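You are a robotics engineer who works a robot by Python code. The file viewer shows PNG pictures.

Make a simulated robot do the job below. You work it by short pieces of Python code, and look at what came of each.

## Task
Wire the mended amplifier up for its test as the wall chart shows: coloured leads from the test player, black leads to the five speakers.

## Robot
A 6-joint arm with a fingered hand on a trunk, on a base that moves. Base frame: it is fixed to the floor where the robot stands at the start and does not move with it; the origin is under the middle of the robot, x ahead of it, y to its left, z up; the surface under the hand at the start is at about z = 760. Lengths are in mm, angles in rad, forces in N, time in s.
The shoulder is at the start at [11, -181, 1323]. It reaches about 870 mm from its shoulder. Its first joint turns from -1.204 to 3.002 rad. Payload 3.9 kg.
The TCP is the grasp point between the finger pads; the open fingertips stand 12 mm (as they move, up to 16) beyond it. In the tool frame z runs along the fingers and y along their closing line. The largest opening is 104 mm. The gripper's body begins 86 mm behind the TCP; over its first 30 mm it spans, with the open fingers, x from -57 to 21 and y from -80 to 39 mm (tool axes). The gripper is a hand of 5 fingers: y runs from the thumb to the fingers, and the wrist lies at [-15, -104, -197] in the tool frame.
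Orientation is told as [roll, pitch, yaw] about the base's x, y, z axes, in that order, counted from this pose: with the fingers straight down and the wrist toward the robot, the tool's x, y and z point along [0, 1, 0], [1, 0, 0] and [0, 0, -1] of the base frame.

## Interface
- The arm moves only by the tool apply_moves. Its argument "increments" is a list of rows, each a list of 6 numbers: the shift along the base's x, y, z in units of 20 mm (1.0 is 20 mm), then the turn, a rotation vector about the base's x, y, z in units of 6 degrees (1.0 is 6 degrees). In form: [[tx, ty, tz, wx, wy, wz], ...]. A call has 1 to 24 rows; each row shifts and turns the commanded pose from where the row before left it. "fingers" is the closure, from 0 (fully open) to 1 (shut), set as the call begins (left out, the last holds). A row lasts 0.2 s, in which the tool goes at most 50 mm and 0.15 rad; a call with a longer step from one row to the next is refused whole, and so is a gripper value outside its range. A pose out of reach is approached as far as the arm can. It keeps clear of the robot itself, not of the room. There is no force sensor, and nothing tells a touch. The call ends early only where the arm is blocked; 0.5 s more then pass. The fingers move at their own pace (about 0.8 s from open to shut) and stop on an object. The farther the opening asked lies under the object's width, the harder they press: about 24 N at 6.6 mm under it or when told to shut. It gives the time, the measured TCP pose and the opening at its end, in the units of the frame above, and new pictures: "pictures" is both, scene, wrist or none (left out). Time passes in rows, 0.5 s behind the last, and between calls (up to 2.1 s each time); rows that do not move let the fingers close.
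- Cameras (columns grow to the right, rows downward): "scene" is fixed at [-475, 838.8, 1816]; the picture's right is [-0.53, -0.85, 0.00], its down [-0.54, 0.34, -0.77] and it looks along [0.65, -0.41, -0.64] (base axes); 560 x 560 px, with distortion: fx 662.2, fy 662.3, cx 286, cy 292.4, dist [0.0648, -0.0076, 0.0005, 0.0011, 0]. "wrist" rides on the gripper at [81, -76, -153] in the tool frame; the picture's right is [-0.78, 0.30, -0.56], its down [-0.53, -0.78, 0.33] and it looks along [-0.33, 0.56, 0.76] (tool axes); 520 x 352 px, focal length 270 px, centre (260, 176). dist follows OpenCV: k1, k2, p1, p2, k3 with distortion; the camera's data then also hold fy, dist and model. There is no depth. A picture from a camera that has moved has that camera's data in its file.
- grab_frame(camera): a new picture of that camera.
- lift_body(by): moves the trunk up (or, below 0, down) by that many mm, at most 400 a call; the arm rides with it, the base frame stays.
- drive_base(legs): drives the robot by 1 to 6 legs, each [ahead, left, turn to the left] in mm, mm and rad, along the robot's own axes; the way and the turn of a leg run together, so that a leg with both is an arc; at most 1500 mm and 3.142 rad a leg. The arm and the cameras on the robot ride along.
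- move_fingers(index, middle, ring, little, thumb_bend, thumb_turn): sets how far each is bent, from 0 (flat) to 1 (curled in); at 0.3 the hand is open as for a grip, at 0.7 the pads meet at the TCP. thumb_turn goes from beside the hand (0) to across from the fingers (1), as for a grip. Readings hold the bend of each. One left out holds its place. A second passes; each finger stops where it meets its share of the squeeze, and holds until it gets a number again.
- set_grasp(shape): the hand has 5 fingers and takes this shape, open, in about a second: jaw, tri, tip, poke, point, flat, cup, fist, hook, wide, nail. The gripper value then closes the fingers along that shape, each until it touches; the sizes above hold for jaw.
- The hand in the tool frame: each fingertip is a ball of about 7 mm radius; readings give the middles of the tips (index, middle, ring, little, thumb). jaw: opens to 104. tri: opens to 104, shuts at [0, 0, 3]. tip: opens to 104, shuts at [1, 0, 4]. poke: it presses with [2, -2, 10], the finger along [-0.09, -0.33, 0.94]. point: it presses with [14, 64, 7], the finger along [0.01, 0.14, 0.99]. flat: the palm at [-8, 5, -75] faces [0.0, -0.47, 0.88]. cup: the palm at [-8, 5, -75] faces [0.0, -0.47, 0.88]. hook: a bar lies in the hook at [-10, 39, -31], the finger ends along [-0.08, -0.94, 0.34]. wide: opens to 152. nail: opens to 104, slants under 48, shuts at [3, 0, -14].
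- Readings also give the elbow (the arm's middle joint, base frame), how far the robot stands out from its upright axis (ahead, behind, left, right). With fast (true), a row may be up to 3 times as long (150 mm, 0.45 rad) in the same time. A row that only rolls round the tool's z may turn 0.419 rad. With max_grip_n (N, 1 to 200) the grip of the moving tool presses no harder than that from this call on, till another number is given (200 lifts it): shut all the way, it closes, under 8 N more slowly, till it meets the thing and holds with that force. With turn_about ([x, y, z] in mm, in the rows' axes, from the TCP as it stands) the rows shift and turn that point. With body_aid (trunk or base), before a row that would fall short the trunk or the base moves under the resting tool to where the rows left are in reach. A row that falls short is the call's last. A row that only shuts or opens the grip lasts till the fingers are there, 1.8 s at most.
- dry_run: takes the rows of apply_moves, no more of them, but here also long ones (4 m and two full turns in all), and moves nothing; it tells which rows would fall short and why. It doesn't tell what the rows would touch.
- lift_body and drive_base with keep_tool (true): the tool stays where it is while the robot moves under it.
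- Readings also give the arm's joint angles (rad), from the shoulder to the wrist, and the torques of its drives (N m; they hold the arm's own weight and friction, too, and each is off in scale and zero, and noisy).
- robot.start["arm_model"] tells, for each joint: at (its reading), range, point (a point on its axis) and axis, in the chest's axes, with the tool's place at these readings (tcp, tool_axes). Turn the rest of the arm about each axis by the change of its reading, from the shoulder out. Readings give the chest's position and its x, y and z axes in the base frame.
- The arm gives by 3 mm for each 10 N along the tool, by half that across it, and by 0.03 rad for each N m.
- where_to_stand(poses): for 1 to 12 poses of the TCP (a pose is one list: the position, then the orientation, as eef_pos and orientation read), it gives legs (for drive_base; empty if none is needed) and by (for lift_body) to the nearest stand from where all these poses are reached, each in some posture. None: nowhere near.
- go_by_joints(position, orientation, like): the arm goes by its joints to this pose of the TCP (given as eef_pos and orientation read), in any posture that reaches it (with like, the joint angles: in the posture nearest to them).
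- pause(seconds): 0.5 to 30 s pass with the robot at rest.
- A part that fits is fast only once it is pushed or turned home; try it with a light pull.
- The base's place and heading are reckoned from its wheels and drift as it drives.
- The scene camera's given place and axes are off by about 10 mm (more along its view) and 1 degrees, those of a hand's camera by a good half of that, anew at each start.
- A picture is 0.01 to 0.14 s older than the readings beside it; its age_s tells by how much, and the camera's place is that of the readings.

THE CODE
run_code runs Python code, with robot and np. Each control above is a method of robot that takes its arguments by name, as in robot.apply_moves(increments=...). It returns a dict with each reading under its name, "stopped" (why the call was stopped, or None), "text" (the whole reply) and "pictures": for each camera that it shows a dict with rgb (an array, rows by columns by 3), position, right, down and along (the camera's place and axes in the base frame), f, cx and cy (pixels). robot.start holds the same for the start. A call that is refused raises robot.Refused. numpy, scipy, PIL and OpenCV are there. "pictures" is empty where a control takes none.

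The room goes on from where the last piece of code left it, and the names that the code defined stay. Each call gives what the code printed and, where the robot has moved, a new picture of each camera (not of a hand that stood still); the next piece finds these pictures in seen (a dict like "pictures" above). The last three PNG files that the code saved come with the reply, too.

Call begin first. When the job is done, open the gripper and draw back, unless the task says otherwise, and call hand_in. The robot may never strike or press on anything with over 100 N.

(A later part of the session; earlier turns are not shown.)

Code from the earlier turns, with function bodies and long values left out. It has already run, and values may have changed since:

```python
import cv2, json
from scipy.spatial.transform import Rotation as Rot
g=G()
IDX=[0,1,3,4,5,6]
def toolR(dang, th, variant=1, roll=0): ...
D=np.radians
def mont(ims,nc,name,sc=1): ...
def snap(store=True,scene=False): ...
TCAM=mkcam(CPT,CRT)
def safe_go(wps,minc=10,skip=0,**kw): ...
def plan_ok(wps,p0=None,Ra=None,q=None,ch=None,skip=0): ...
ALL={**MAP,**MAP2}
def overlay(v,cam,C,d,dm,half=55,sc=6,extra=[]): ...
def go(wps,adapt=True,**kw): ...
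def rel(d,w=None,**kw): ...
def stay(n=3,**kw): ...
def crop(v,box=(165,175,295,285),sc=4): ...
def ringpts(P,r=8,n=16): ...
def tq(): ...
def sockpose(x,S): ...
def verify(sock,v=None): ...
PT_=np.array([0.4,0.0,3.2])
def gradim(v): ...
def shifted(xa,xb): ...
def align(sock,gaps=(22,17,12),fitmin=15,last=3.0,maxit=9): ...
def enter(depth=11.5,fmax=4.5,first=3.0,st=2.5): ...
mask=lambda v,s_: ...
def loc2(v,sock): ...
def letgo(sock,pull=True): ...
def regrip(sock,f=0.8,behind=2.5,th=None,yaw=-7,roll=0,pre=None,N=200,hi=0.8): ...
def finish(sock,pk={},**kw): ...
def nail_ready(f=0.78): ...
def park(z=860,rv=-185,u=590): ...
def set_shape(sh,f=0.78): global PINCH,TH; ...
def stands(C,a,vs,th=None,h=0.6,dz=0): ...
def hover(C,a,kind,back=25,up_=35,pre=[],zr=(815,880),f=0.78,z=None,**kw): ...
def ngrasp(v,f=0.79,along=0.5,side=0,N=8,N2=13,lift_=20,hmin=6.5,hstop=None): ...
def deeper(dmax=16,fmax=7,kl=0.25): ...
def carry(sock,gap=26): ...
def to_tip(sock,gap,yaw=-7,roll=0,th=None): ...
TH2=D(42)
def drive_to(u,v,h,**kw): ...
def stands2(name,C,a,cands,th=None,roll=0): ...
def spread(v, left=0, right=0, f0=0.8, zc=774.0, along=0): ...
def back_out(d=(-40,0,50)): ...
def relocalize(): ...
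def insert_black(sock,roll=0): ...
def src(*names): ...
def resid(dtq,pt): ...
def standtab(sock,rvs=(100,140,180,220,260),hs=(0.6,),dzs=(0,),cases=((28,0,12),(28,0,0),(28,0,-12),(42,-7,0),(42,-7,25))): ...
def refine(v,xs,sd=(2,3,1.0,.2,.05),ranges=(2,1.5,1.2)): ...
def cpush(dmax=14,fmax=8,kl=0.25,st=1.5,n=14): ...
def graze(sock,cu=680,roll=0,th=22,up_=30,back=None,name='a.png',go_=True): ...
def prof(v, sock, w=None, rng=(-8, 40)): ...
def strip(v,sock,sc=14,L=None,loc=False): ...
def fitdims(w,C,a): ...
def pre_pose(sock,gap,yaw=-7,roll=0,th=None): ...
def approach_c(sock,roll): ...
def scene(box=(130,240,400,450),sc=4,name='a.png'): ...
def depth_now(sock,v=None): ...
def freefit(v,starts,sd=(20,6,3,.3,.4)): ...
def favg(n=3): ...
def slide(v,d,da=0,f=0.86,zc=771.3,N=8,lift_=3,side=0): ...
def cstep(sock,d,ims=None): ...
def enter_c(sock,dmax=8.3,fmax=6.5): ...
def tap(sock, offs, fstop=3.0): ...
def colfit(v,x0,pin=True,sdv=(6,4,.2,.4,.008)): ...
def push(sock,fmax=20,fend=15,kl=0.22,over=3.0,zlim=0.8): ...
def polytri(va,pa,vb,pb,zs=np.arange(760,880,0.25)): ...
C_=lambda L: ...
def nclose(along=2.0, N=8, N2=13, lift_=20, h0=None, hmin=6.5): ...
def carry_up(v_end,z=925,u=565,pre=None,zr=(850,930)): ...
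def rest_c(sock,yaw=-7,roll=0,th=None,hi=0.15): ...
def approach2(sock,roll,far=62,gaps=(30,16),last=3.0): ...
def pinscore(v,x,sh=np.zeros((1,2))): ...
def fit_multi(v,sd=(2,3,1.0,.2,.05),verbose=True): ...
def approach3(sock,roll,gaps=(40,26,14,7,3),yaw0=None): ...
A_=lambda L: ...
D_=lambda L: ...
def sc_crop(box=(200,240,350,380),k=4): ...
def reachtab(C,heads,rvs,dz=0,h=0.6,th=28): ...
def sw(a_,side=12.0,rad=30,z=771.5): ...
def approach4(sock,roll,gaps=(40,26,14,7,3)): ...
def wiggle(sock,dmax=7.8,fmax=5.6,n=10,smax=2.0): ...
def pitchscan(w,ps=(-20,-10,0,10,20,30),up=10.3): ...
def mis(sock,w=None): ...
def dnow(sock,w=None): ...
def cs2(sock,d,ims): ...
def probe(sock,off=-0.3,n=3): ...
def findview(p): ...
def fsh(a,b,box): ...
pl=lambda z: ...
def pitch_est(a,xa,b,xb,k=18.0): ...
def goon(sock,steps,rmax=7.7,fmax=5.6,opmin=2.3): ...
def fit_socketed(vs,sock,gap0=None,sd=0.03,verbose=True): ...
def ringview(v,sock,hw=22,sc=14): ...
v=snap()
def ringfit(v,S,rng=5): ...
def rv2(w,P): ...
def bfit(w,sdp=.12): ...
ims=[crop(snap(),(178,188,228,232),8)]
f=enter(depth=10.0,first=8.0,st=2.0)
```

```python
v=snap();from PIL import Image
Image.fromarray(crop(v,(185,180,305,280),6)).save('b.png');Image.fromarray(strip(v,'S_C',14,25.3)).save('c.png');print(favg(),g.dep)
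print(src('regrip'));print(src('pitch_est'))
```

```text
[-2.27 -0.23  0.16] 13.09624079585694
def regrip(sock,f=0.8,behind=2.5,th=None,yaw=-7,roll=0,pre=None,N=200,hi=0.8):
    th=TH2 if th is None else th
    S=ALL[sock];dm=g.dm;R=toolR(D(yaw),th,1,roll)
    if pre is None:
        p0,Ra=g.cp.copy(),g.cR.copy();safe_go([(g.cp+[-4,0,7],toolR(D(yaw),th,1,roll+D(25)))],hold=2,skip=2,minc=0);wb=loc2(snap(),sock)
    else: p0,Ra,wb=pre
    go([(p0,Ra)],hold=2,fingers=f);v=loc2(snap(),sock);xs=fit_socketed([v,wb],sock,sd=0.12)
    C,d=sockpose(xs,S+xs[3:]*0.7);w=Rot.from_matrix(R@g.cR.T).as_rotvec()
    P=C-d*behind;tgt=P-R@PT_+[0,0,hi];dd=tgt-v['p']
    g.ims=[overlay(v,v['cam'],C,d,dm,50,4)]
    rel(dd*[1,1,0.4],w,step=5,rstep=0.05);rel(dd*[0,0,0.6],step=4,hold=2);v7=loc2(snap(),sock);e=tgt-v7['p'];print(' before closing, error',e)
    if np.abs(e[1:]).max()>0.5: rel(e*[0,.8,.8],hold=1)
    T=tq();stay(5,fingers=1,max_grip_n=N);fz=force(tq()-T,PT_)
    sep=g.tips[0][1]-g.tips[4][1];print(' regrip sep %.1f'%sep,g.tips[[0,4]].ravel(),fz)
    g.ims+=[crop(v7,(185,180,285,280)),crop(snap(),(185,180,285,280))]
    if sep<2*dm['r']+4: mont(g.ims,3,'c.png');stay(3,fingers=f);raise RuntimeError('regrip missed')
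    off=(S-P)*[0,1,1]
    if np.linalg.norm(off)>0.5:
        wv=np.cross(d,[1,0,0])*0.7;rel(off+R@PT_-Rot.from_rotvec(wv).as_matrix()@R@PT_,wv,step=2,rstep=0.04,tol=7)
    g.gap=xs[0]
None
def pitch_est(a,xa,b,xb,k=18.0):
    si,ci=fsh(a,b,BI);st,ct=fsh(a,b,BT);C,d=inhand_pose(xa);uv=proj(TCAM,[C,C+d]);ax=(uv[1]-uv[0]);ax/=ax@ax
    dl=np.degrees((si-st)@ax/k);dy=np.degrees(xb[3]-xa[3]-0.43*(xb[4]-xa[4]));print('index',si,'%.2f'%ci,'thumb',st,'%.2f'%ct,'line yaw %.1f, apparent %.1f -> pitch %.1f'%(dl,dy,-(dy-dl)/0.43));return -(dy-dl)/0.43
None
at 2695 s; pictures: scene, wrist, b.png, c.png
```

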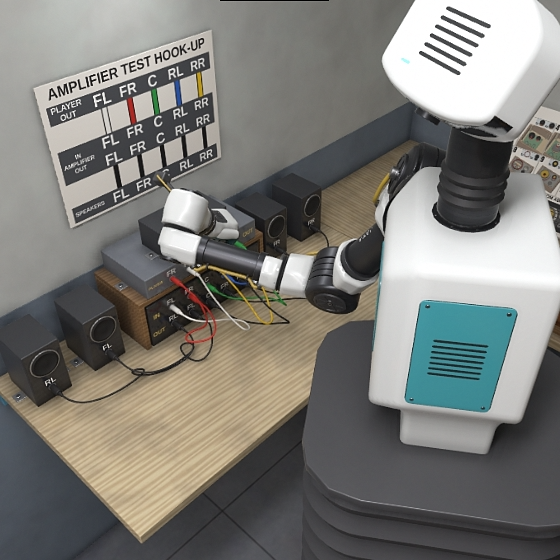

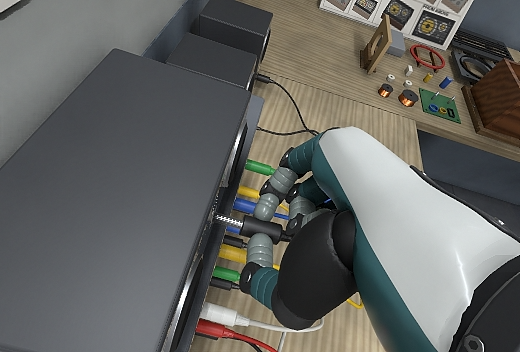

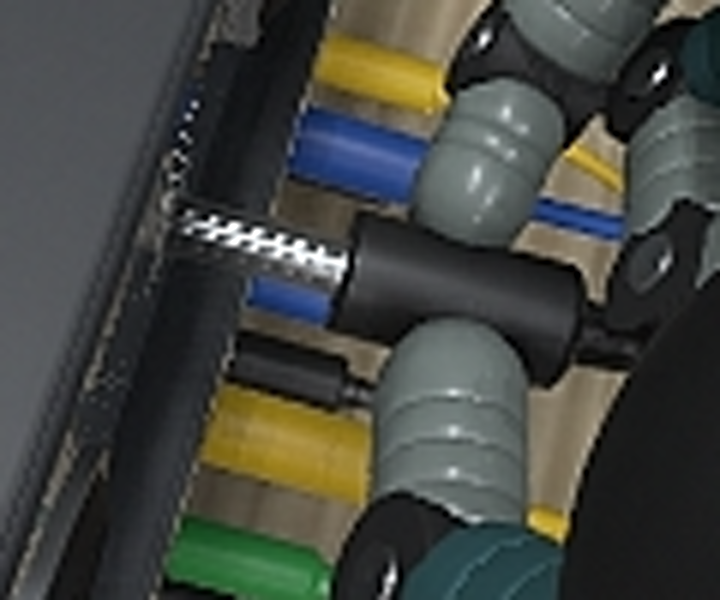

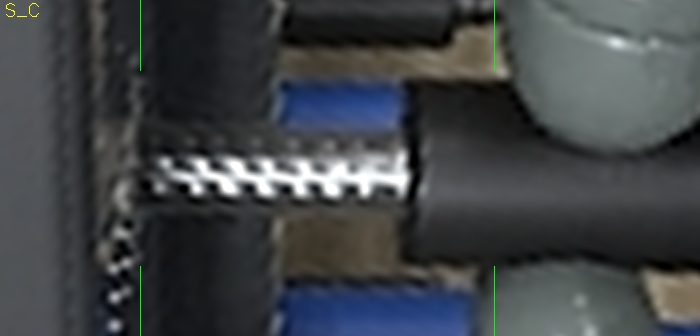

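```python
def rock(w,piv=None):
    piv=ALL['S_C']+[5,0,0] if piv is None else piv
    Rw=Rot.from_rotvec(w).as_matrix();a=piv-g.cp
    rel(a-Rw@a,np.array(w),step=2,rstep=0.02,tol=9,rtol=4)
rel([1.5,0,0],tol=9,rtol=4);g.dep+=1.5;print('preload',favg())
ims=[]
for w in ([0,D(2),0],[0,D(-2),0],[0,D(-2),0],[0,D(2),0]):
    rock(w);v=snap();print(np.degrees(w),favg());ims.append(strip(v,'S_C',10,25.3))
mont(ims,2,'b.png')
```

```text
preload [-4.37 -0.05  0.6 ]
[0. 2. 0.] [-3.37  0.18 -0.3 ]
[ 0. -2.  0.] [-3.83  0.95  0.23]
[ 0. -2.  0.] [-3.95  1.19  1.54]
[0. 2. 0.] [-3.32  1.05  0.49]
at 2702 s; pictures: scene, wrist, b.png
```

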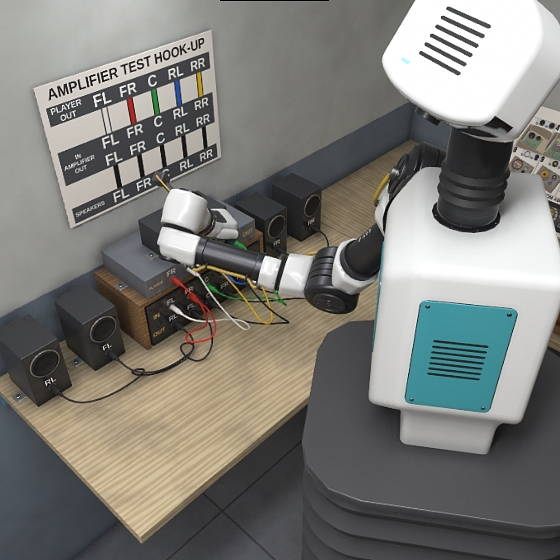

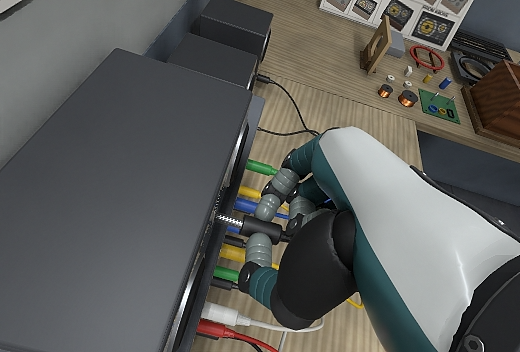

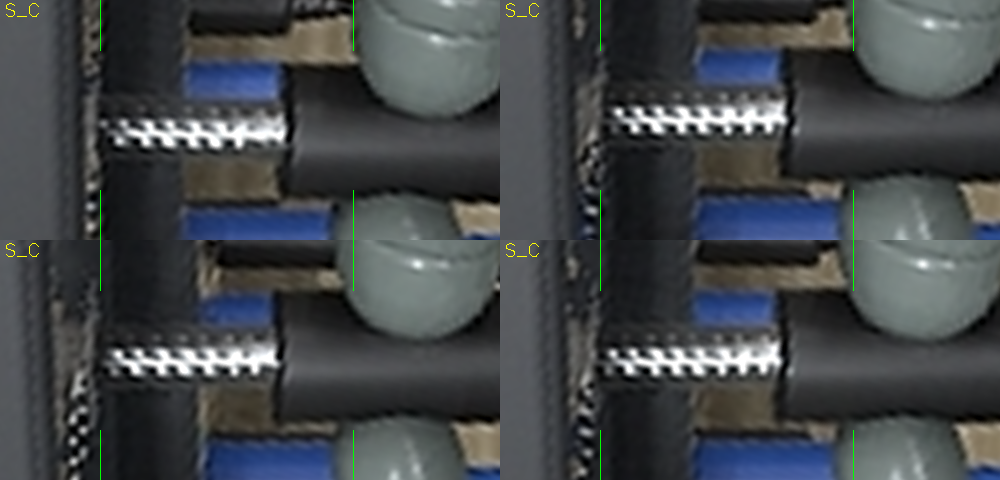

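```python
rock([0,D(2),0]);rel([0,0.2,0],tol=9);print(favg())
deeper(dmax=17,fmax=8);v=snap();print(favg());Image.fromarray(strip(v,'S_C',14,25.3)).save('c.png')
```

```text
[-2.83  0.7  -0.2 ]
 deeper 16.6/6.1N 18.6/3.2N lat [0.43 0.09] depth ~17.5
[-0.17  0.26  0.03]
at 2706 s; pictures: scene, wrist, c.png
```

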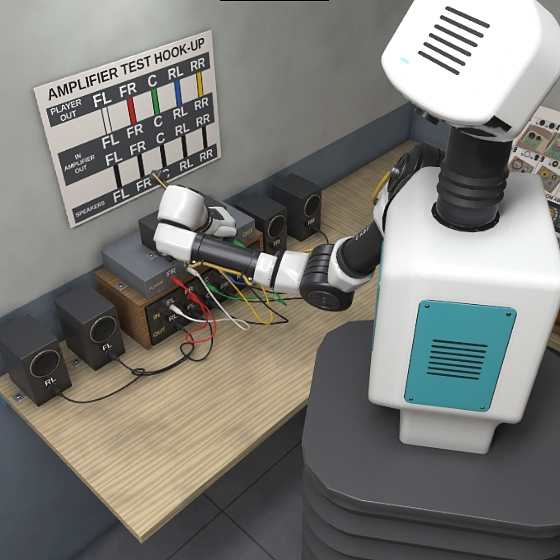

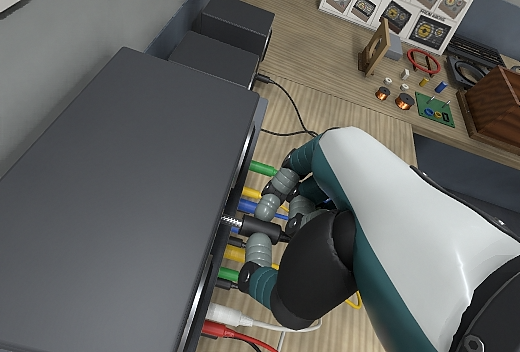

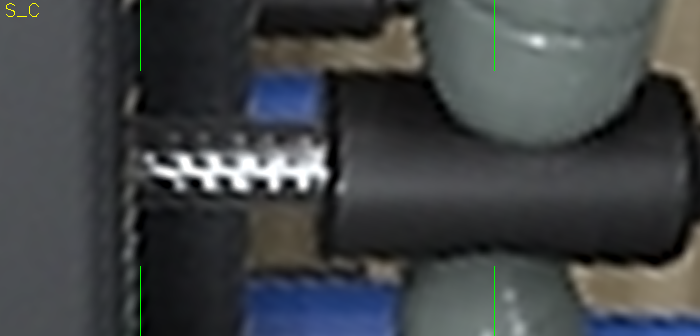

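```python
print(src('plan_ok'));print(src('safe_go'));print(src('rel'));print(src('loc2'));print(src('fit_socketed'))
print(g.cp,g.q,np.degrees(TH2),PT_)
```

```text
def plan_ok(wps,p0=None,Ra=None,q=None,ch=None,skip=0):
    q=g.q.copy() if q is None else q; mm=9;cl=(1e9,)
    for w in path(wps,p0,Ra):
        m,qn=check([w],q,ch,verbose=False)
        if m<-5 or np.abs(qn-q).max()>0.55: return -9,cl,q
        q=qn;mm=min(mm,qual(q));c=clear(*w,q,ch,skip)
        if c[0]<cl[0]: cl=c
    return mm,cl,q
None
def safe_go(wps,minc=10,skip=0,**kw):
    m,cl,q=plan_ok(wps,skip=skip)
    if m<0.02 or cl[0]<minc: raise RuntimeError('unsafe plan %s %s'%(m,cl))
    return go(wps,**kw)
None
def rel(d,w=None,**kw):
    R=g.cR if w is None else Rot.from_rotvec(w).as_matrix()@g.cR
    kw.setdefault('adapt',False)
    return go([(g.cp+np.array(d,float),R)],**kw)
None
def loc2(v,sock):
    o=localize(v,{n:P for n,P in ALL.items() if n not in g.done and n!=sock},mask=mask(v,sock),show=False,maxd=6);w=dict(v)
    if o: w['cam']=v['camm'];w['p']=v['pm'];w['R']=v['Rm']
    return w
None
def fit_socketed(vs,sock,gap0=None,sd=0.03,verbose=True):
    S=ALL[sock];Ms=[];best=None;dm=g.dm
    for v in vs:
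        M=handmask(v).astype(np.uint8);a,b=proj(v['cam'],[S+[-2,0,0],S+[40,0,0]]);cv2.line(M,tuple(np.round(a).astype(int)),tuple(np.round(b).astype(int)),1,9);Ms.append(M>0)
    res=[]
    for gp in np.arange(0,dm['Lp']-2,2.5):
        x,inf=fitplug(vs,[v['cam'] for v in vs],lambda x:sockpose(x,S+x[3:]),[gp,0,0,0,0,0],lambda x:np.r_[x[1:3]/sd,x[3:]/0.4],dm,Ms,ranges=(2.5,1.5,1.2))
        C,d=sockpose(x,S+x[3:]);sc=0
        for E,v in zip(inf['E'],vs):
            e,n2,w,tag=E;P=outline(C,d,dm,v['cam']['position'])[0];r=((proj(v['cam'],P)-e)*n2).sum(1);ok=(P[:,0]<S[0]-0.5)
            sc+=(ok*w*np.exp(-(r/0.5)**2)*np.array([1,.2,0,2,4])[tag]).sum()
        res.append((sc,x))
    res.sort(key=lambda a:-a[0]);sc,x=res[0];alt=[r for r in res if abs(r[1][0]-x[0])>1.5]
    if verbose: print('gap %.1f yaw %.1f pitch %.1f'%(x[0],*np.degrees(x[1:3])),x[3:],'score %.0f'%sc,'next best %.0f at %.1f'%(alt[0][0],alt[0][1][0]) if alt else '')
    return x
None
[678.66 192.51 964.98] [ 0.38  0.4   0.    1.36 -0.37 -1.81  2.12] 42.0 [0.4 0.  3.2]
at 2706 s; pictures: none, as the robot has not moved
```

```python
a=g.cp+[-22,0,22];b=a+[-28,0,30]
m,cl,q=plan_ok([(a,g.cR),(b,g.cR)],skip=2);print(m,cl,q)
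R=toolR(D(-7),TH2,1,0);p=ALL['S_C']-[14+g.dm['L']/2+3+14,0,-14]-R@PT_
print(p)
m,cl,q=plan_ok([(a,g.cR),(b,g.cR),(p+[-15,0,15],R),(p,R),(p+[14,0,-14],R),(p+[34,0,-14],R)],skip=2);print(m,cl,q)
m,cl,q=plan_ok([(a,g.cR),(b,g.cR),(p+[-15,0,15],R),(p,R),(p+[-4,0,7],toolR(D(-7),TH2,1,D(25)))],skip=2);print(m,cl,q)
print([j['range'] for j in robot.start['arm_model']['joints']] if 'joints' in robot.start['arm_model'] else robot.start['arm_model'])
print(g.cR)
```

```text
-0.03196835799598352 (6.0, 50, 2) [ 0.28  0.44  0.    1.67 -0.34 -2.04  2.08]
[656.94 195.2  992.39]
-0.03196835799598352 (6.0, 50, 2) [ 0.26  0.36  0.    1.42 -0.58 -1.6   2.43]
-0.03196835799598352 (6.0, 50, 2) [-0.    0.63  0.    1.88  0.   -1.67  2.76]
{'at': [0.10175, 0.47822, 0.0, 1.92981, 0.41294, -1.34809, 0.16581], 'range': [[-1.15192, 2.96706], [-0.40143, 2.56563], [0.0, 0.0], [0.03491, 2.51327], [-2.86234, 2.86234], [-2.00713, 2.00713], [-3.00197, 3.00197]], 'point': [[39.5, -107.6, 1.4], [39.5, -177.3, 1.6], [48.5, -223.3, -85.9], [99.2, -330.5, -287.2], [199.4, -327.6, -271.5], [392.9, -354.9, -181.5], [426.1, -355.2, -225.3]], 'axis': [[0.0, -1.0, 0.003], [-0.9948, -0.0003, -0.102], [0.0, 0.0, 0.0], [-0.0469, -0.8865, 0.4604], [0.8996, 0.1629, 0.4053], [0.1313, -0.9858, 0.1047], [0.6049, -0.004, -0.7963]], 'slides': [False, False, False, False, False, False, False], 'tcp': [498.1, -340.9, -378.4], 'tool_axes': [[0.0001, 1.0, -0.005], [1.0, -0.0001, 0.0039], [0.0039, -0.005, -1.0]]}
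[[ 0.93 -0.08  0.35]
 [-0.07 -1.   -0.03]
 [ 0.35  0.01 -0.94]]
at 2706 s; pictures: none, as the robot has not moved
```

```python
Ry=lambda d:Rot.from_rotvec([0,D(d),0]).as_matrix()
R1=Ry(-3)@g.cR;R2=Ry(-14)@g.cR
m,cl,q=plan_ok([(a,R1),(b,R2),(p+[-15,0,15],R),(p,R)],skip=2);print(m,cl,q)
if m>0.05:
    stay(3,fingers=0.78);g.hold=False
    v1=snap()
    go([(a,R1)],step=8,adapt=False);go([(b,R2)],step=15,adapt=False,hold=2)
    v2=snap();mont([strip(v1,'S_C',12,25.3),strip(v2,'S_C',12,25.3)],2,'b.png')
```

```text
0.12487753796872925 (6.0, 50, 2) [ 0.17  0.36  0.    1.6  -0.59 -1.69  2.4 ]
at 2710 s; pictures: scene, wrist, b.png
```

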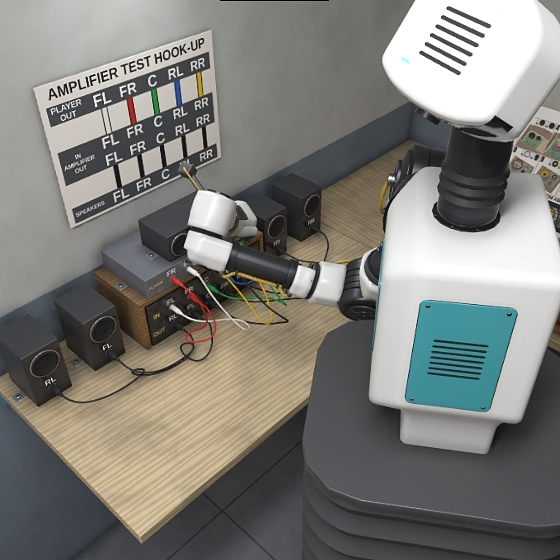

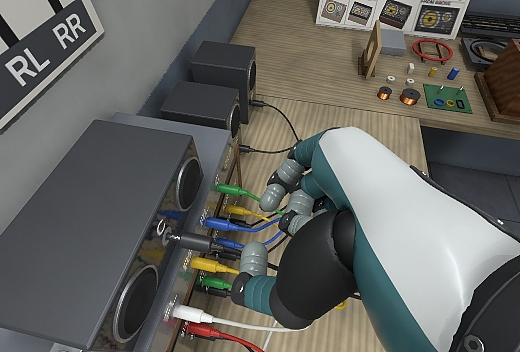

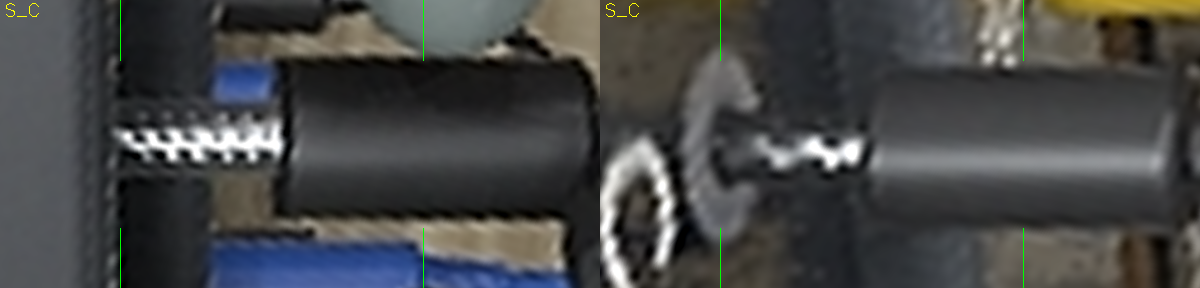

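```python
set_shape('tip',0.8);stay(1,max_grip_n=200)
safe_go([(p+[-15,0,15],R),(p,R)],skip=2,minc=3,step=12,hold=2)
v=snap();xs=fit_socketed([v],'S_C',sd=0.05)
mont([overlay(v,v['cam'],*sockpose(xs,ALL['S_C']+xs[3:]),g.dm,50,5,[(ringpts(ALL['S_C']),(0,255,0))])],1,'b.png')
```

```text
gap 13.7 yaw -0.7 pitch -1.0 [ 0.   -0.    0.01] score 23 next best 22 at 11.3
at 2716 s; pictures: scene, wrist, b.png
```

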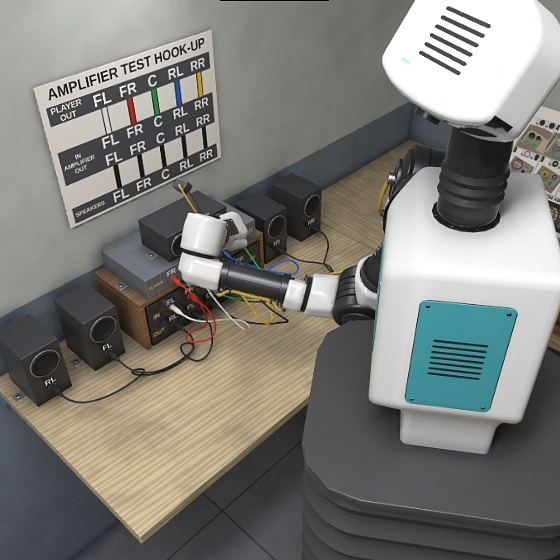

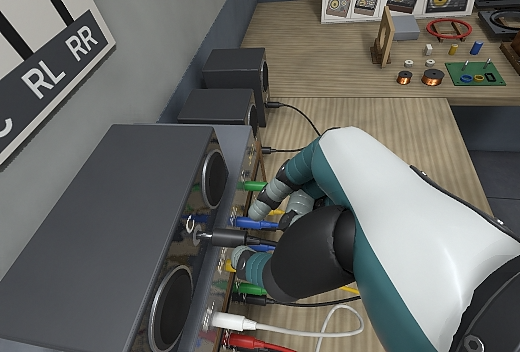

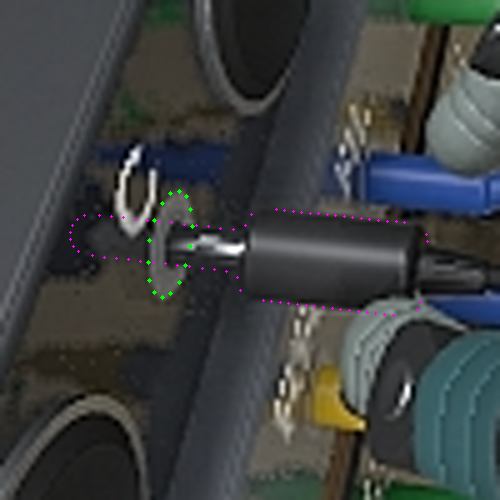

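```python
g.gaphint=13.5
regrip('S_C',N=20);mont(g.ims,3,'c.png');print(g.gap)
```

```text
no rings
no rings
gap 13.1 yaw 1.2 pitch 2.4 [ 0.42  0.58 -0.32]
no rings
 before closing, error [0.21 1.01 0.17]
 regrip sep 23.0 [  0.9  11.4   4.3   0.3 -11.6   3.6] [ 1.34 -0.83 -0.64]
13.084707102587165
at 2724 s; pictures: scene, wrist, c.png
```

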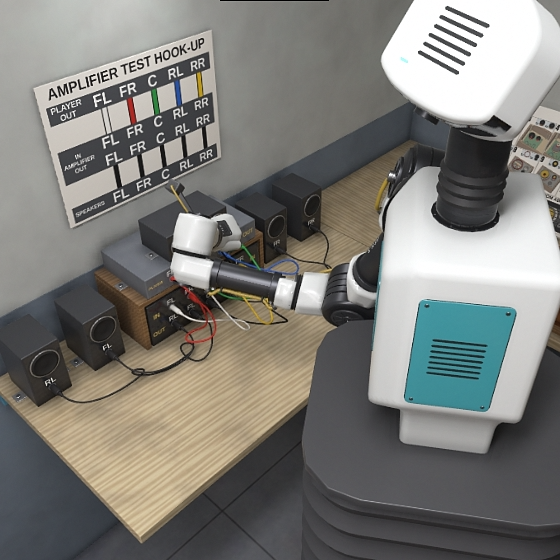

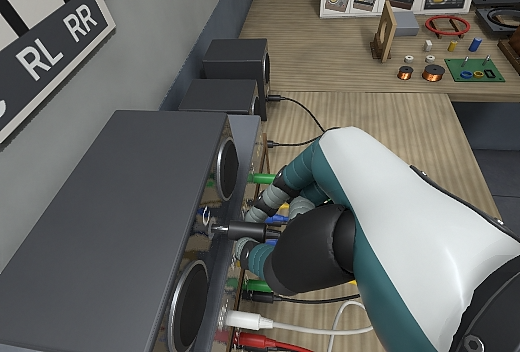

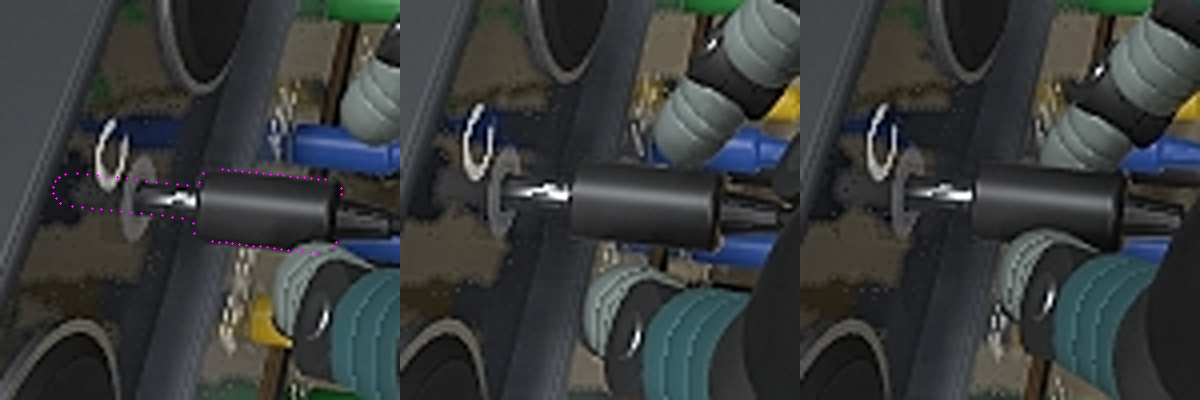

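```python
push('S_C');v=snap();Image.fromarray(strip(v,'S_C',14,25.3)).save('b.png');mont(g.ims,4,'c.png')
```

```text
push adv:moved/F 4:1.6/4N 6:3.4/5N 10:5.1/9N 12:5.1/11N 14:8.6/9N 16:11.7/9N 18:12.2/10N 20:13.8/10N 22:15.7/12N 24:15.8/14N 26:15.1/17N 27:18.6/16N lat [ 1.6  -0.06] F [-15.82   1.4    1.71] [  1.3  11.7   3.5  -4.3 -10.3   2.1]
at 2731 s; pictures: scene, wrist, b.png, c.png
```

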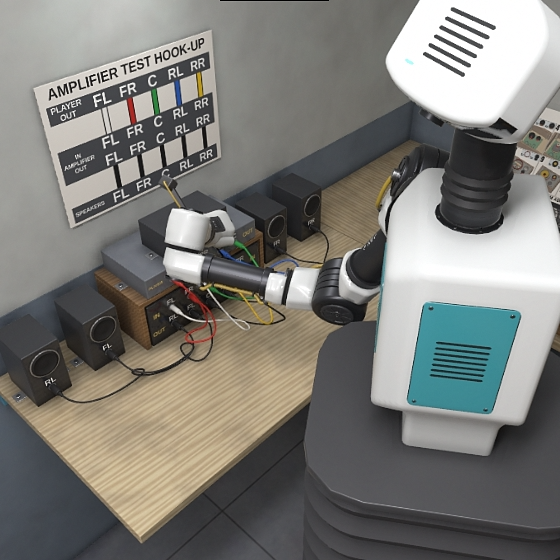

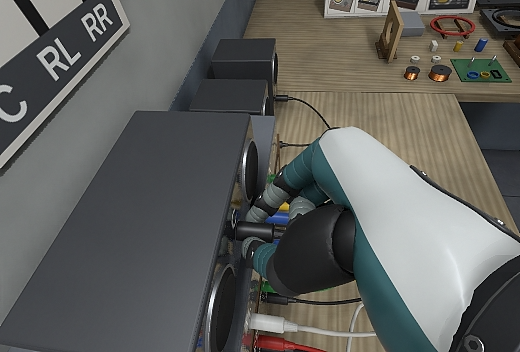

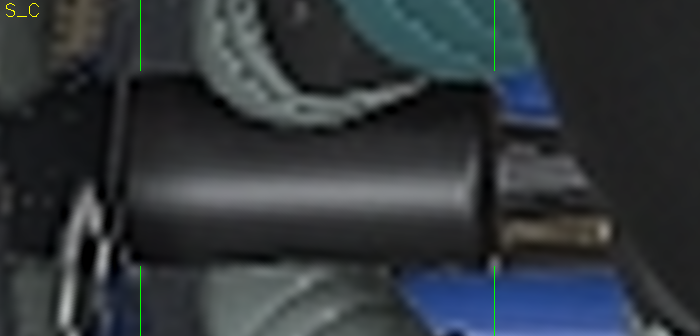

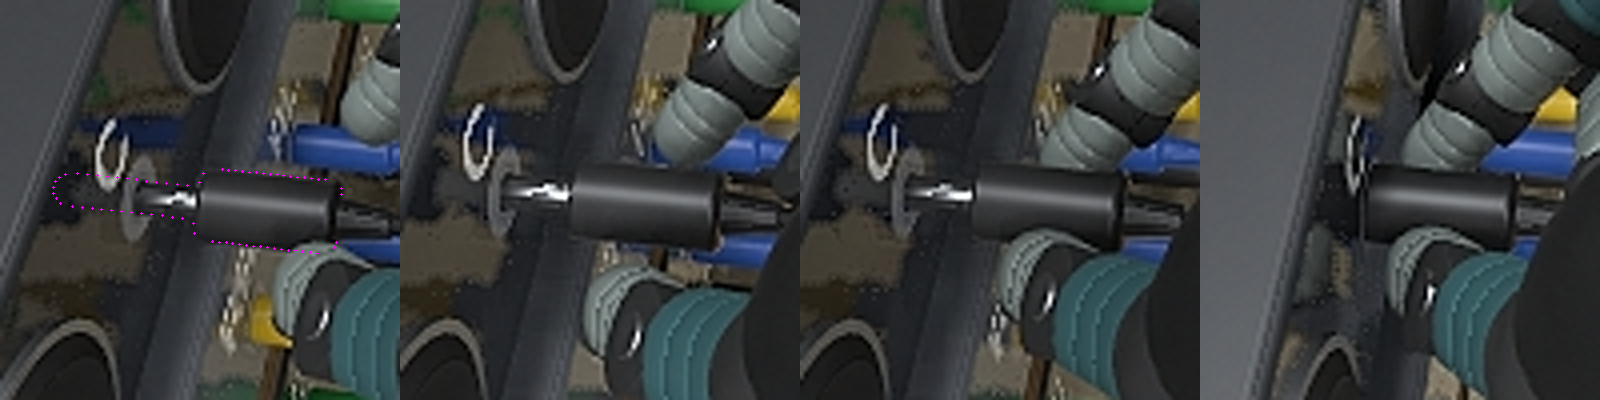

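```python
letgo('S_C',pull=True);v=snap();x,im=verify('S_C',v)
Image.fromarray(strip(v,'S_C',14,25.3)).save('b.png');Image.fromarray(im).save('c.png')
```

```text
pull [ 4.47 -2.5  -1.25]
no rings
gap 1.2 yaw -0.2 pitch 0.1 [ 0.    0.6  -0.26] score 18 next best 13 at 5.4
 GAP S_C 1.17 [-1.26  0.64] [ 0.    0.09 -0.04]
at 2737 s; pictures: scene, wrist, b.png, c.png
```

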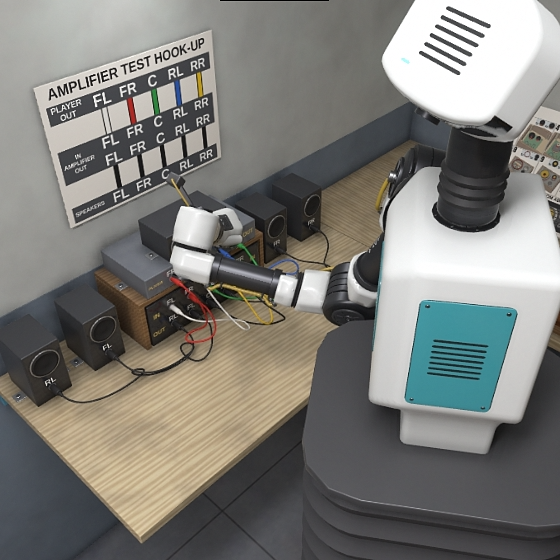

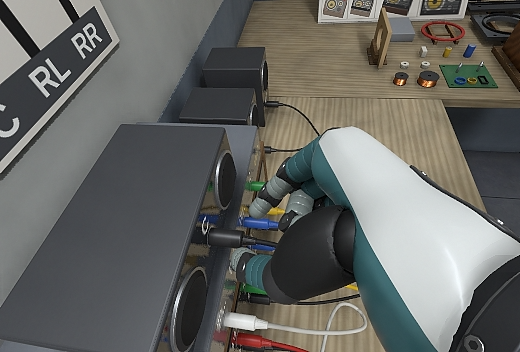

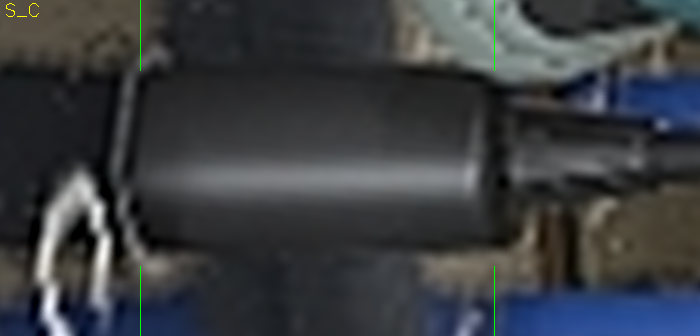

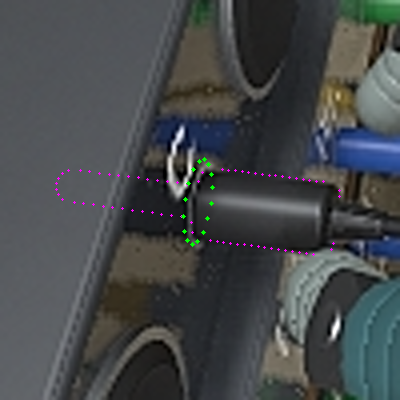

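```python
g.done['S_C']='x'
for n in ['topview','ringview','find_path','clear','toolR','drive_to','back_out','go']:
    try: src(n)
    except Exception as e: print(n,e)
print(TCAM)
```

```text
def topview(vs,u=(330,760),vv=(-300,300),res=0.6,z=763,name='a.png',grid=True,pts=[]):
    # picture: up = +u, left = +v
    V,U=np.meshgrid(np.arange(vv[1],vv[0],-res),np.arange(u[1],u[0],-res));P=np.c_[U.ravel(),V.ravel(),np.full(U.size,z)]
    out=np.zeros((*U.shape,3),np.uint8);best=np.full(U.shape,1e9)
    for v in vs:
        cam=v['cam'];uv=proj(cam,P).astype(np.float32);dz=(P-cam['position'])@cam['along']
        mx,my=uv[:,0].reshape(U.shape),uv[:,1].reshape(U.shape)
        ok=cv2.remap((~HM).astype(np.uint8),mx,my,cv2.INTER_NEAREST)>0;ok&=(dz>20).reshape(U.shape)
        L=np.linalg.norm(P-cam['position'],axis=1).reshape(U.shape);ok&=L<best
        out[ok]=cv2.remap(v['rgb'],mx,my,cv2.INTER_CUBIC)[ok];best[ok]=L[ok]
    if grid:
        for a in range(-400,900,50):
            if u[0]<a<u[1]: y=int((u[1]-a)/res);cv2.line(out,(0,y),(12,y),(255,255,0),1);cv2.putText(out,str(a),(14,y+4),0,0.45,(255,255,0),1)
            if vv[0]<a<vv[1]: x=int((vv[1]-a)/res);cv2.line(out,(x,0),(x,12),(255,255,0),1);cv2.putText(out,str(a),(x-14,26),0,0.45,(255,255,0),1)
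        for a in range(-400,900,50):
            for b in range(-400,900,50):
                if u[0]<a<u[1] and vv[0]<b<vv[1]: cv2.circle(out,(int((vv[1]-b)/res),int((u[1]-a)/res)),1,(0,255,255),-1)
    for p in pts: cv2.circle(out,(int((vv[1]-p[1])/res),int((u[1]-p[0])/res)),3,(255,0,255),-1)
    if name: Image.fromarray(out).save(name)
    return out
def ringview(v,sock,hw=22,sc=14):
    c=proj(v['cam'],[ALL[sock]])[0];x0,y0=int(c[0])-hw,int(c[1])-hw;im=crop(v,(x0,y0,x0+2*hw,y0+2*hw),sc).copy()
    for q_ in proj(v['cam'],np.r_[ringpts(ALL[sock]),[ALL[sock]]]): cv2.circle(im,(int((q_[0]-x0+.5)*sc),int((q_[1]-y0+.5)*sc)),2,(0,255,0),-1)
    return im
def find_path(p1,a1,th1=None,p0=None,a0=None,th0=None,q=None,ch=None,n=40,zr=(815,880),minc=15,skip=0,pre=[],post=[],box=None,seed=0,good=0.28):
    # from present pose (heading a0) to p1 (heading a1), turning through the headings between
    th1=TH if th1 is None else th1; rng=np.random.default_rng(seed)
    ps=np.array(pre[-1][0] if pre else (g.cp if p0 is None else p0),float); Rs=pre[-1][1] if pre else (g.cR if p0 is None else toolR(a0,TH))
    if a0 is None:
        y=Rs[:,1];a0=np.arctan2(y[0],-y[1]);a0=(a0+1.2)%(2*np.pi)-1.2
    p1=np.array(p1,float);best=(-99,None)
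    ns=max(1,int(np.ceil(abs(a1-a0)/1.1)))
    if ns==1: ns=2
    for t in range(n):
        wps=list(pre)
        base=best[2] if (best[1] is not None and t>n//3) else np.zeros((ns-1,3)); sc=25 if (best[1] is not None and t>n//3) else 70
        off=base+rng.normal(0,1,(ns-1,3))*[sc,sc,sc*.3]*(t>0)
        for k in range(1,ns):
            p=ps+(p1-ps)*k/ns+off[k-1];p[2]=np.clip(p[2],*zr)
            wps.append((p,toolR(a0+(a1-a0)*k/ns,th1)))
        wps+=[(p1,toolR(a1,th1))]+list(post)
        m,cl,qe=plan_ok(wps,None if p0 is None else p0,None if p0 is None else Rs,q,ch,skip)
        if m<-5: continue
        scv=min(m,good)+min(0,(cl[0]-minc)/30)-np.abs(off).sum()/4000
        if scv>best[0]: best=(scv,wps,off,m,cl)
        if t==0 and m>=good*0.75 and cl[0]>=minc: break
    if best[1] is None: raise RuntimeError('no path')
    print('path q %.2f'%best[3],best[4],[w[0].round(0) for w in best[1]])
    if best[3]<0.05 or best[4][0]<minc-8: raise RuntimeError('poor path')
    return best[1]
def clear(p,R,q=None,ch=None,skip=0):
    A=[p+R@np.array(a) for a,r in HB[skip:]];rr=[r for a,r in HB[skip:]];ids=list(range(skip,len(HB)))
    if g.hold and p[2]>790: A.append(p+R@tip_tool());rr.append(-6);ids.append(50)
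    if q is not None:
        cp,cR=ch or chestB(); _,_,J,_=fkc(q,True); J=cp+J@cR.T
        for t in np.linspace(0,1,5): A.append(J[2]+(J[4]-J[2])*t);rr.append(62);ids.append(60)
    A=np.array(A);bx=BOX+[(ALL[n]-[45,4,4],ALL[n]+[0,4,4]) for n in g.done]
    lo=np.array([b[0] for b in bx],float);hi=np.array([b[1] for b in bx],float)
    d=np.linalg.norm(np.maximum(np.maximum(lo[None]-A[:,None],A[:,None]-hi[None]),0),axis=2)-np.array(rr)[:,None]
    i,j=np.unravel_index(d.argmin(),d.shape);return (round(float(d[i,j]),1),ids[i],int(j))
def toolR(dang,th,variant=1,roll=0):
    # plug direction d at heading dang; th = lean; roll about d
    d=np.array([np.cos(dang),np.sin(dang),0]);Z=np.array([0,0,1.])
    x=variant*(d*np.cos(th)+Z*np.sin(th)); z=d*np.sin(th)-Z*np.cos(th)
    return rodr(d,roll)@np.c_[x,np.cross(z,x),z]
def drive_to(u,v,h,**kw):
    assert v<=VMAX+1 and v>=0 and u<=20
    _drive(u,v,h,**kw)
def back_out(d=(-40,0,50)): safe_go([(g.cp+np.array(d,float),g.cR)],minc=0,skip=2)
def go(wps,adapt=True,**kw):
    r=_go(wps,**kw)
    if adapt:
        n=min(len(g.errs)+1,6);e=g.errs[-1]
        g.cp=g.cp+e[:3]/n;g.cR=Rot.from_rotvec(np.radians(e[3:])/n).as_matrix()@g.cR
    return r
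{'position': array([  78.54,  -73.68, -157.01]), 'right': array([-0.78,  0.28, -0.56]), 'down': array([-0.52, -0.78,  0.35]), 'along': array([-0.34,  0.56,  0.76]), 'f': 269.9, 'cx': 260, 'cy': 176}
at 2737 s; pictures: none, as the robot has not moved
```

```python
print(g.cp)
R=toolR(D(-7),D(42),1,0)
safe_go([(g.cp+[-35,0,35],R)],minc=0,skip=2,hold=2)
V0=snap()
for p_,a_,t_,r_ in [((630,195,1020),-7,35,0),((630,280,1010),-7,35,0),((630,350,990),-7,35,15),((630,110,1020),-7,35,0),((630,30,1000),-7,35,-15),((630,-60,980),-7,35,-25),((640,420,930),-7,35,15)]:
    R=toolR(D(a_),D(t_),1,D(r_));m,cl,q=plan_ok([(np.array(p_,float),R)]);print(p_,a_,t_,r_,'q %.2f'%m,cl,'cam',np.array(p_)+R@TCAM['position'],R@TCAM['along'])
```

```text
[666.02 196.83 995.4 ]
(630, 195, 1020) -7 35 0 q 0.12 (36.8, 1, 28) cam [ 613.44  271.27 1193.66] [ 0.09 -0.58 -0.81]
(630, 280, 1010) -7 35 0 q 0.17 (41.4, 0, 28) cam [ 613.44  356.27 1183.66] [ 0.09 -0.58 -0.81]
(630, 350, 990) -7 35 15 q 0.09 (40.4, 0, 28) cam [ 607.66  379.16 1176.82] [ 0.12 -0.35 -0.93]
(630, 110, 1020) -7 35 0 q 0.14 (41.8, 1, 28) cam [ 613.44  186.27 1193.66] [ 0.09 -0.58 -0.81]
(630, 30, 1000) -7 35 -15 q 0.18 (39.6, 1, 28) cam [ 618.62  148.39 1148.68] [ 0.07 -0.77 -0.64]
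(630, -60, 980) -7 35 -25 q 0.19 (39.2, 1, 28) cam [ 621.55   82.26 1106.25] [ 0.05 -0.86 -0.5 ]
(640, 420, 930) -7 35 15 q -0.03 (36.2, 0, 28) cam [ 617.66  449.16 1116.82] [ 0.12 -0.35 -0.93]
at 2738 s; pictures: scene, wrist
```

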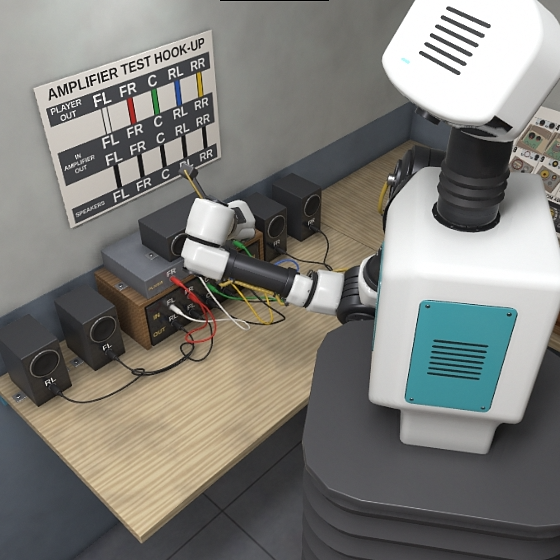

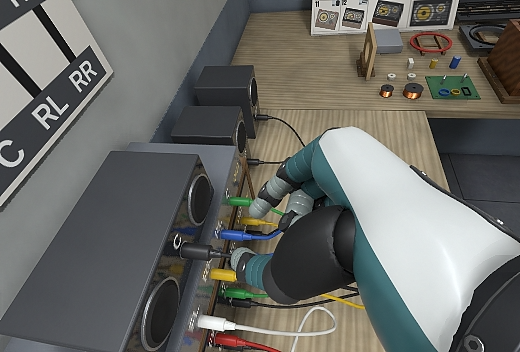

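```python
VS=[]
for p_,a_,t_,r_ in [((630,280,1015),-7,35,0),((630,375,985),-7,35,-15)]:
    R=toolR(D(a_),D(t_),1,D(r_));safe_go([(np.array(p_,float),R)],minc=15,hold=3);VS.append(snap())
mont([cv2.resize(v['rgb'],None,fx=2,fy=2,interpolation=cv2.INTER_CUBIC) for v in VS],1,'b.png')
```

```text
Traceback (most recent call last):
  File "code389", line 3, in <module>
    R=toolR(D(a_),D(t_),1,D(r_));safe_go([(np.array(p_,float),R)],minc=15,hold=3);VS.append(snap())
                                 ~~~~~~~^^^^^^^^^^^^^^^^^^^^^^^^^^^^^^^^^^^^^^^^^
  File "code21", line 5, in safe_go
    if m<0.02 or cl[0]<minc: raise RuntimeError('unsafe plan %s %s'%(m,cl))
                             ^^^^^^^^^^^^^^^^^^^^^^^^^^^^^^^^^^^^^^^^^^^^^^
RuntimeError: unsafe plan -0.04402616740880054 (60.4, 1, 1)
at 2739 s; pictures: scene, wrist
```

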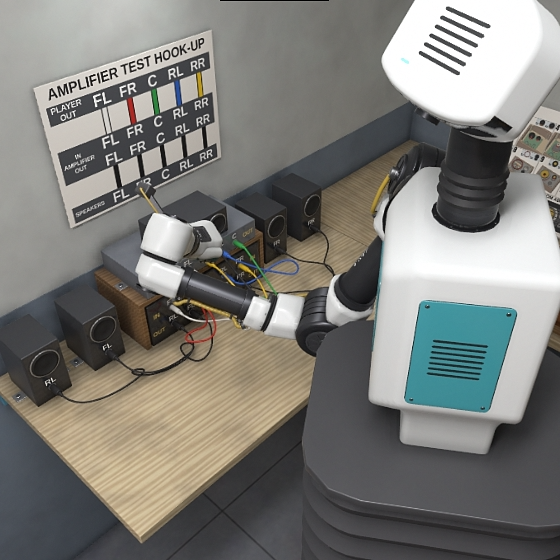

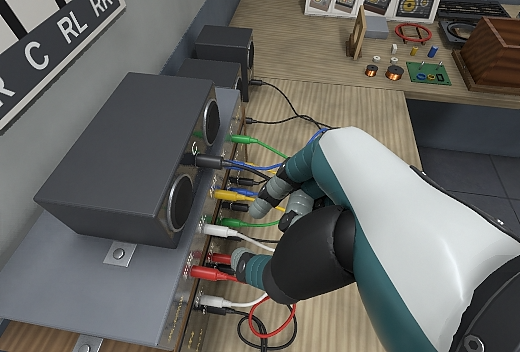

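```python
def strips(v,names,name='b.png',nc=4,sc=8):
    ims=[strip(v,n,sc) for n in names];mont(ims,nc,name)
AM=['P_FR','P_FL','P_RR','P_RL','P_C','IN_FL','IN_FR','IN_C','IN_RL','IN_RR','OUT_RL','OUT_FL','OUT_C','OUT_FR','OUT_RR','S_C']
strips(VS[0],AM)
Image.fromarray(crop(VS[0],(160,110,320,340),4)).save('c.png')
for p_,a_,t_,r_ in [((630,350,990),-7,35,0),((630,350,960),-7,35,-8),((630,375,950),0,35,-10),((630,375,950),10,35,-10),((630,375,950),-20,35,-10),((620,400,900),-7,35,-10),((620,400,900),-20,35,-10),((600,400,880),-20,35,0)]:
    R=toolR(D(a_),D(t_),1,D(r_));m,cl,q=plan_ok([(np.array(p_,float),R)]);print(p_,a_,t_,r_,'q %.2f'%m,cl,'cam',np.array(p_)+R@TCAM['position'],q)
```

```text
(630, 350, 990) -7 35 0 q 0.03 (60.4, 1, 1) cam [ 613.44  426.27 1163.66] [ 0.42 -0.02  0.    1.36 -0.9  -1.77  2.32]
(630, 350, 960) -7 35 -8 q 0.01 (49.4, 1, 1) cam [ 616.3   449.55 1121.72] [ 0.44 -0.04  0.    1.18 -1.01 -1.72  2.38]
(630, 375, 950) 0 35 -10 q -0.03 (50.2, 0, 1) cam [ 604.27  477.72 1108.23] [ 0.42 -0.08  0.    1.15 -1.08 -1.62  2.34]
(630, 375, 950) 10 35 -10 q -0.03 (47.7, 0, 1) cam [ 586.83  471.69 1108.23] [ 0.32 -0.08  0.    1.3  -1.06 -1.49  2.2 ]
(630, 375, 950) -20 35 -10 q -0.03 (48.2, 1, 1) cam [ 640.96  480.33 1108.23] [ 0.65 -0.08  0.    0.78 -0.98 -1.85  2.67]
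(620, 400, 900) -7 35 -10 q -0.07 (46.1, 0, 24) cam [ 606.98  505.09 1058.23] [ 0.53 -0.12  0.    0.81 -1.07 -1.64  2.63]
(620, 400, 900) -20 35 -10 q -0.07 (47.0, 0, 24) cam [ 630.96  505.33 1058.23] [ 0.73 -0.12  0.    0.47 -0.95 -1.75  2.88]
(600, 400, 880) -20 35 0 q -0.08 (45.4, 0, 24) cam [ 601.03  478.04 1053.66] [ 0.54 -0.13  0.    0.81 -0.9  -1.72  2.86]
at 2739 s; pictures: b.png, c.png
```

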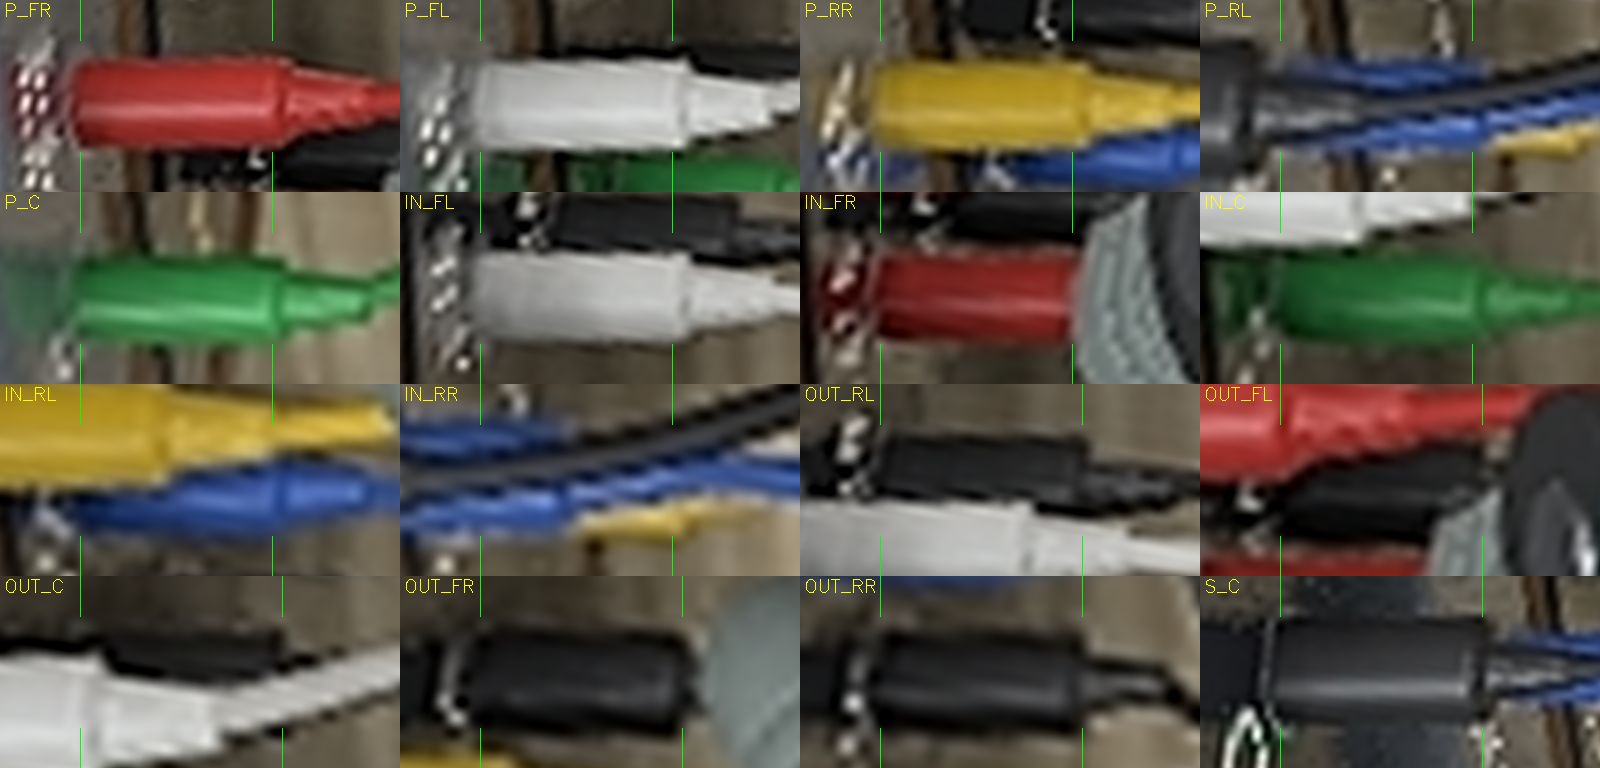

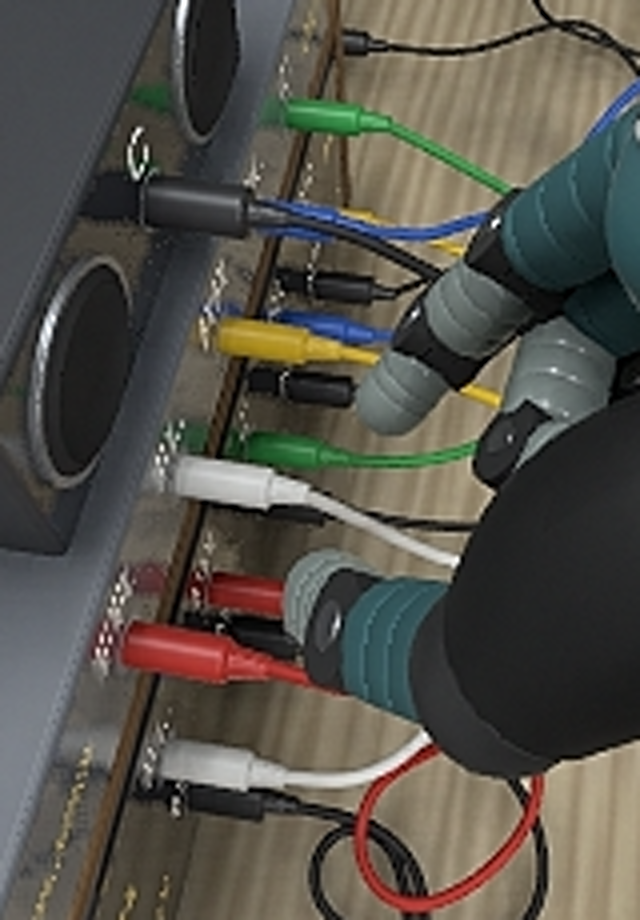

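```python
for p_,a_,t_,r_ in [((630,335,1000),-7,35,0),((625,235,1025),-7,35,0),((630,110,1020),-7,35,0),((630,30,1000),-7,35,0)]:
    R=toolR(D(a_),D(t_),1,D(r_));safe_go([(np.array(p_,float),R)],minc=15,hold=3);VS.append(snap())
NM=['P_RL','IN_RR','IN_RL','IN_FR','OUT_FL','OUT_C']
mont([strip(v,n,8) for n in NM for v in VS[1:5]],4,'b.png')
```

```text
at 2747 s; pictures: scene, wrist, b.png
```

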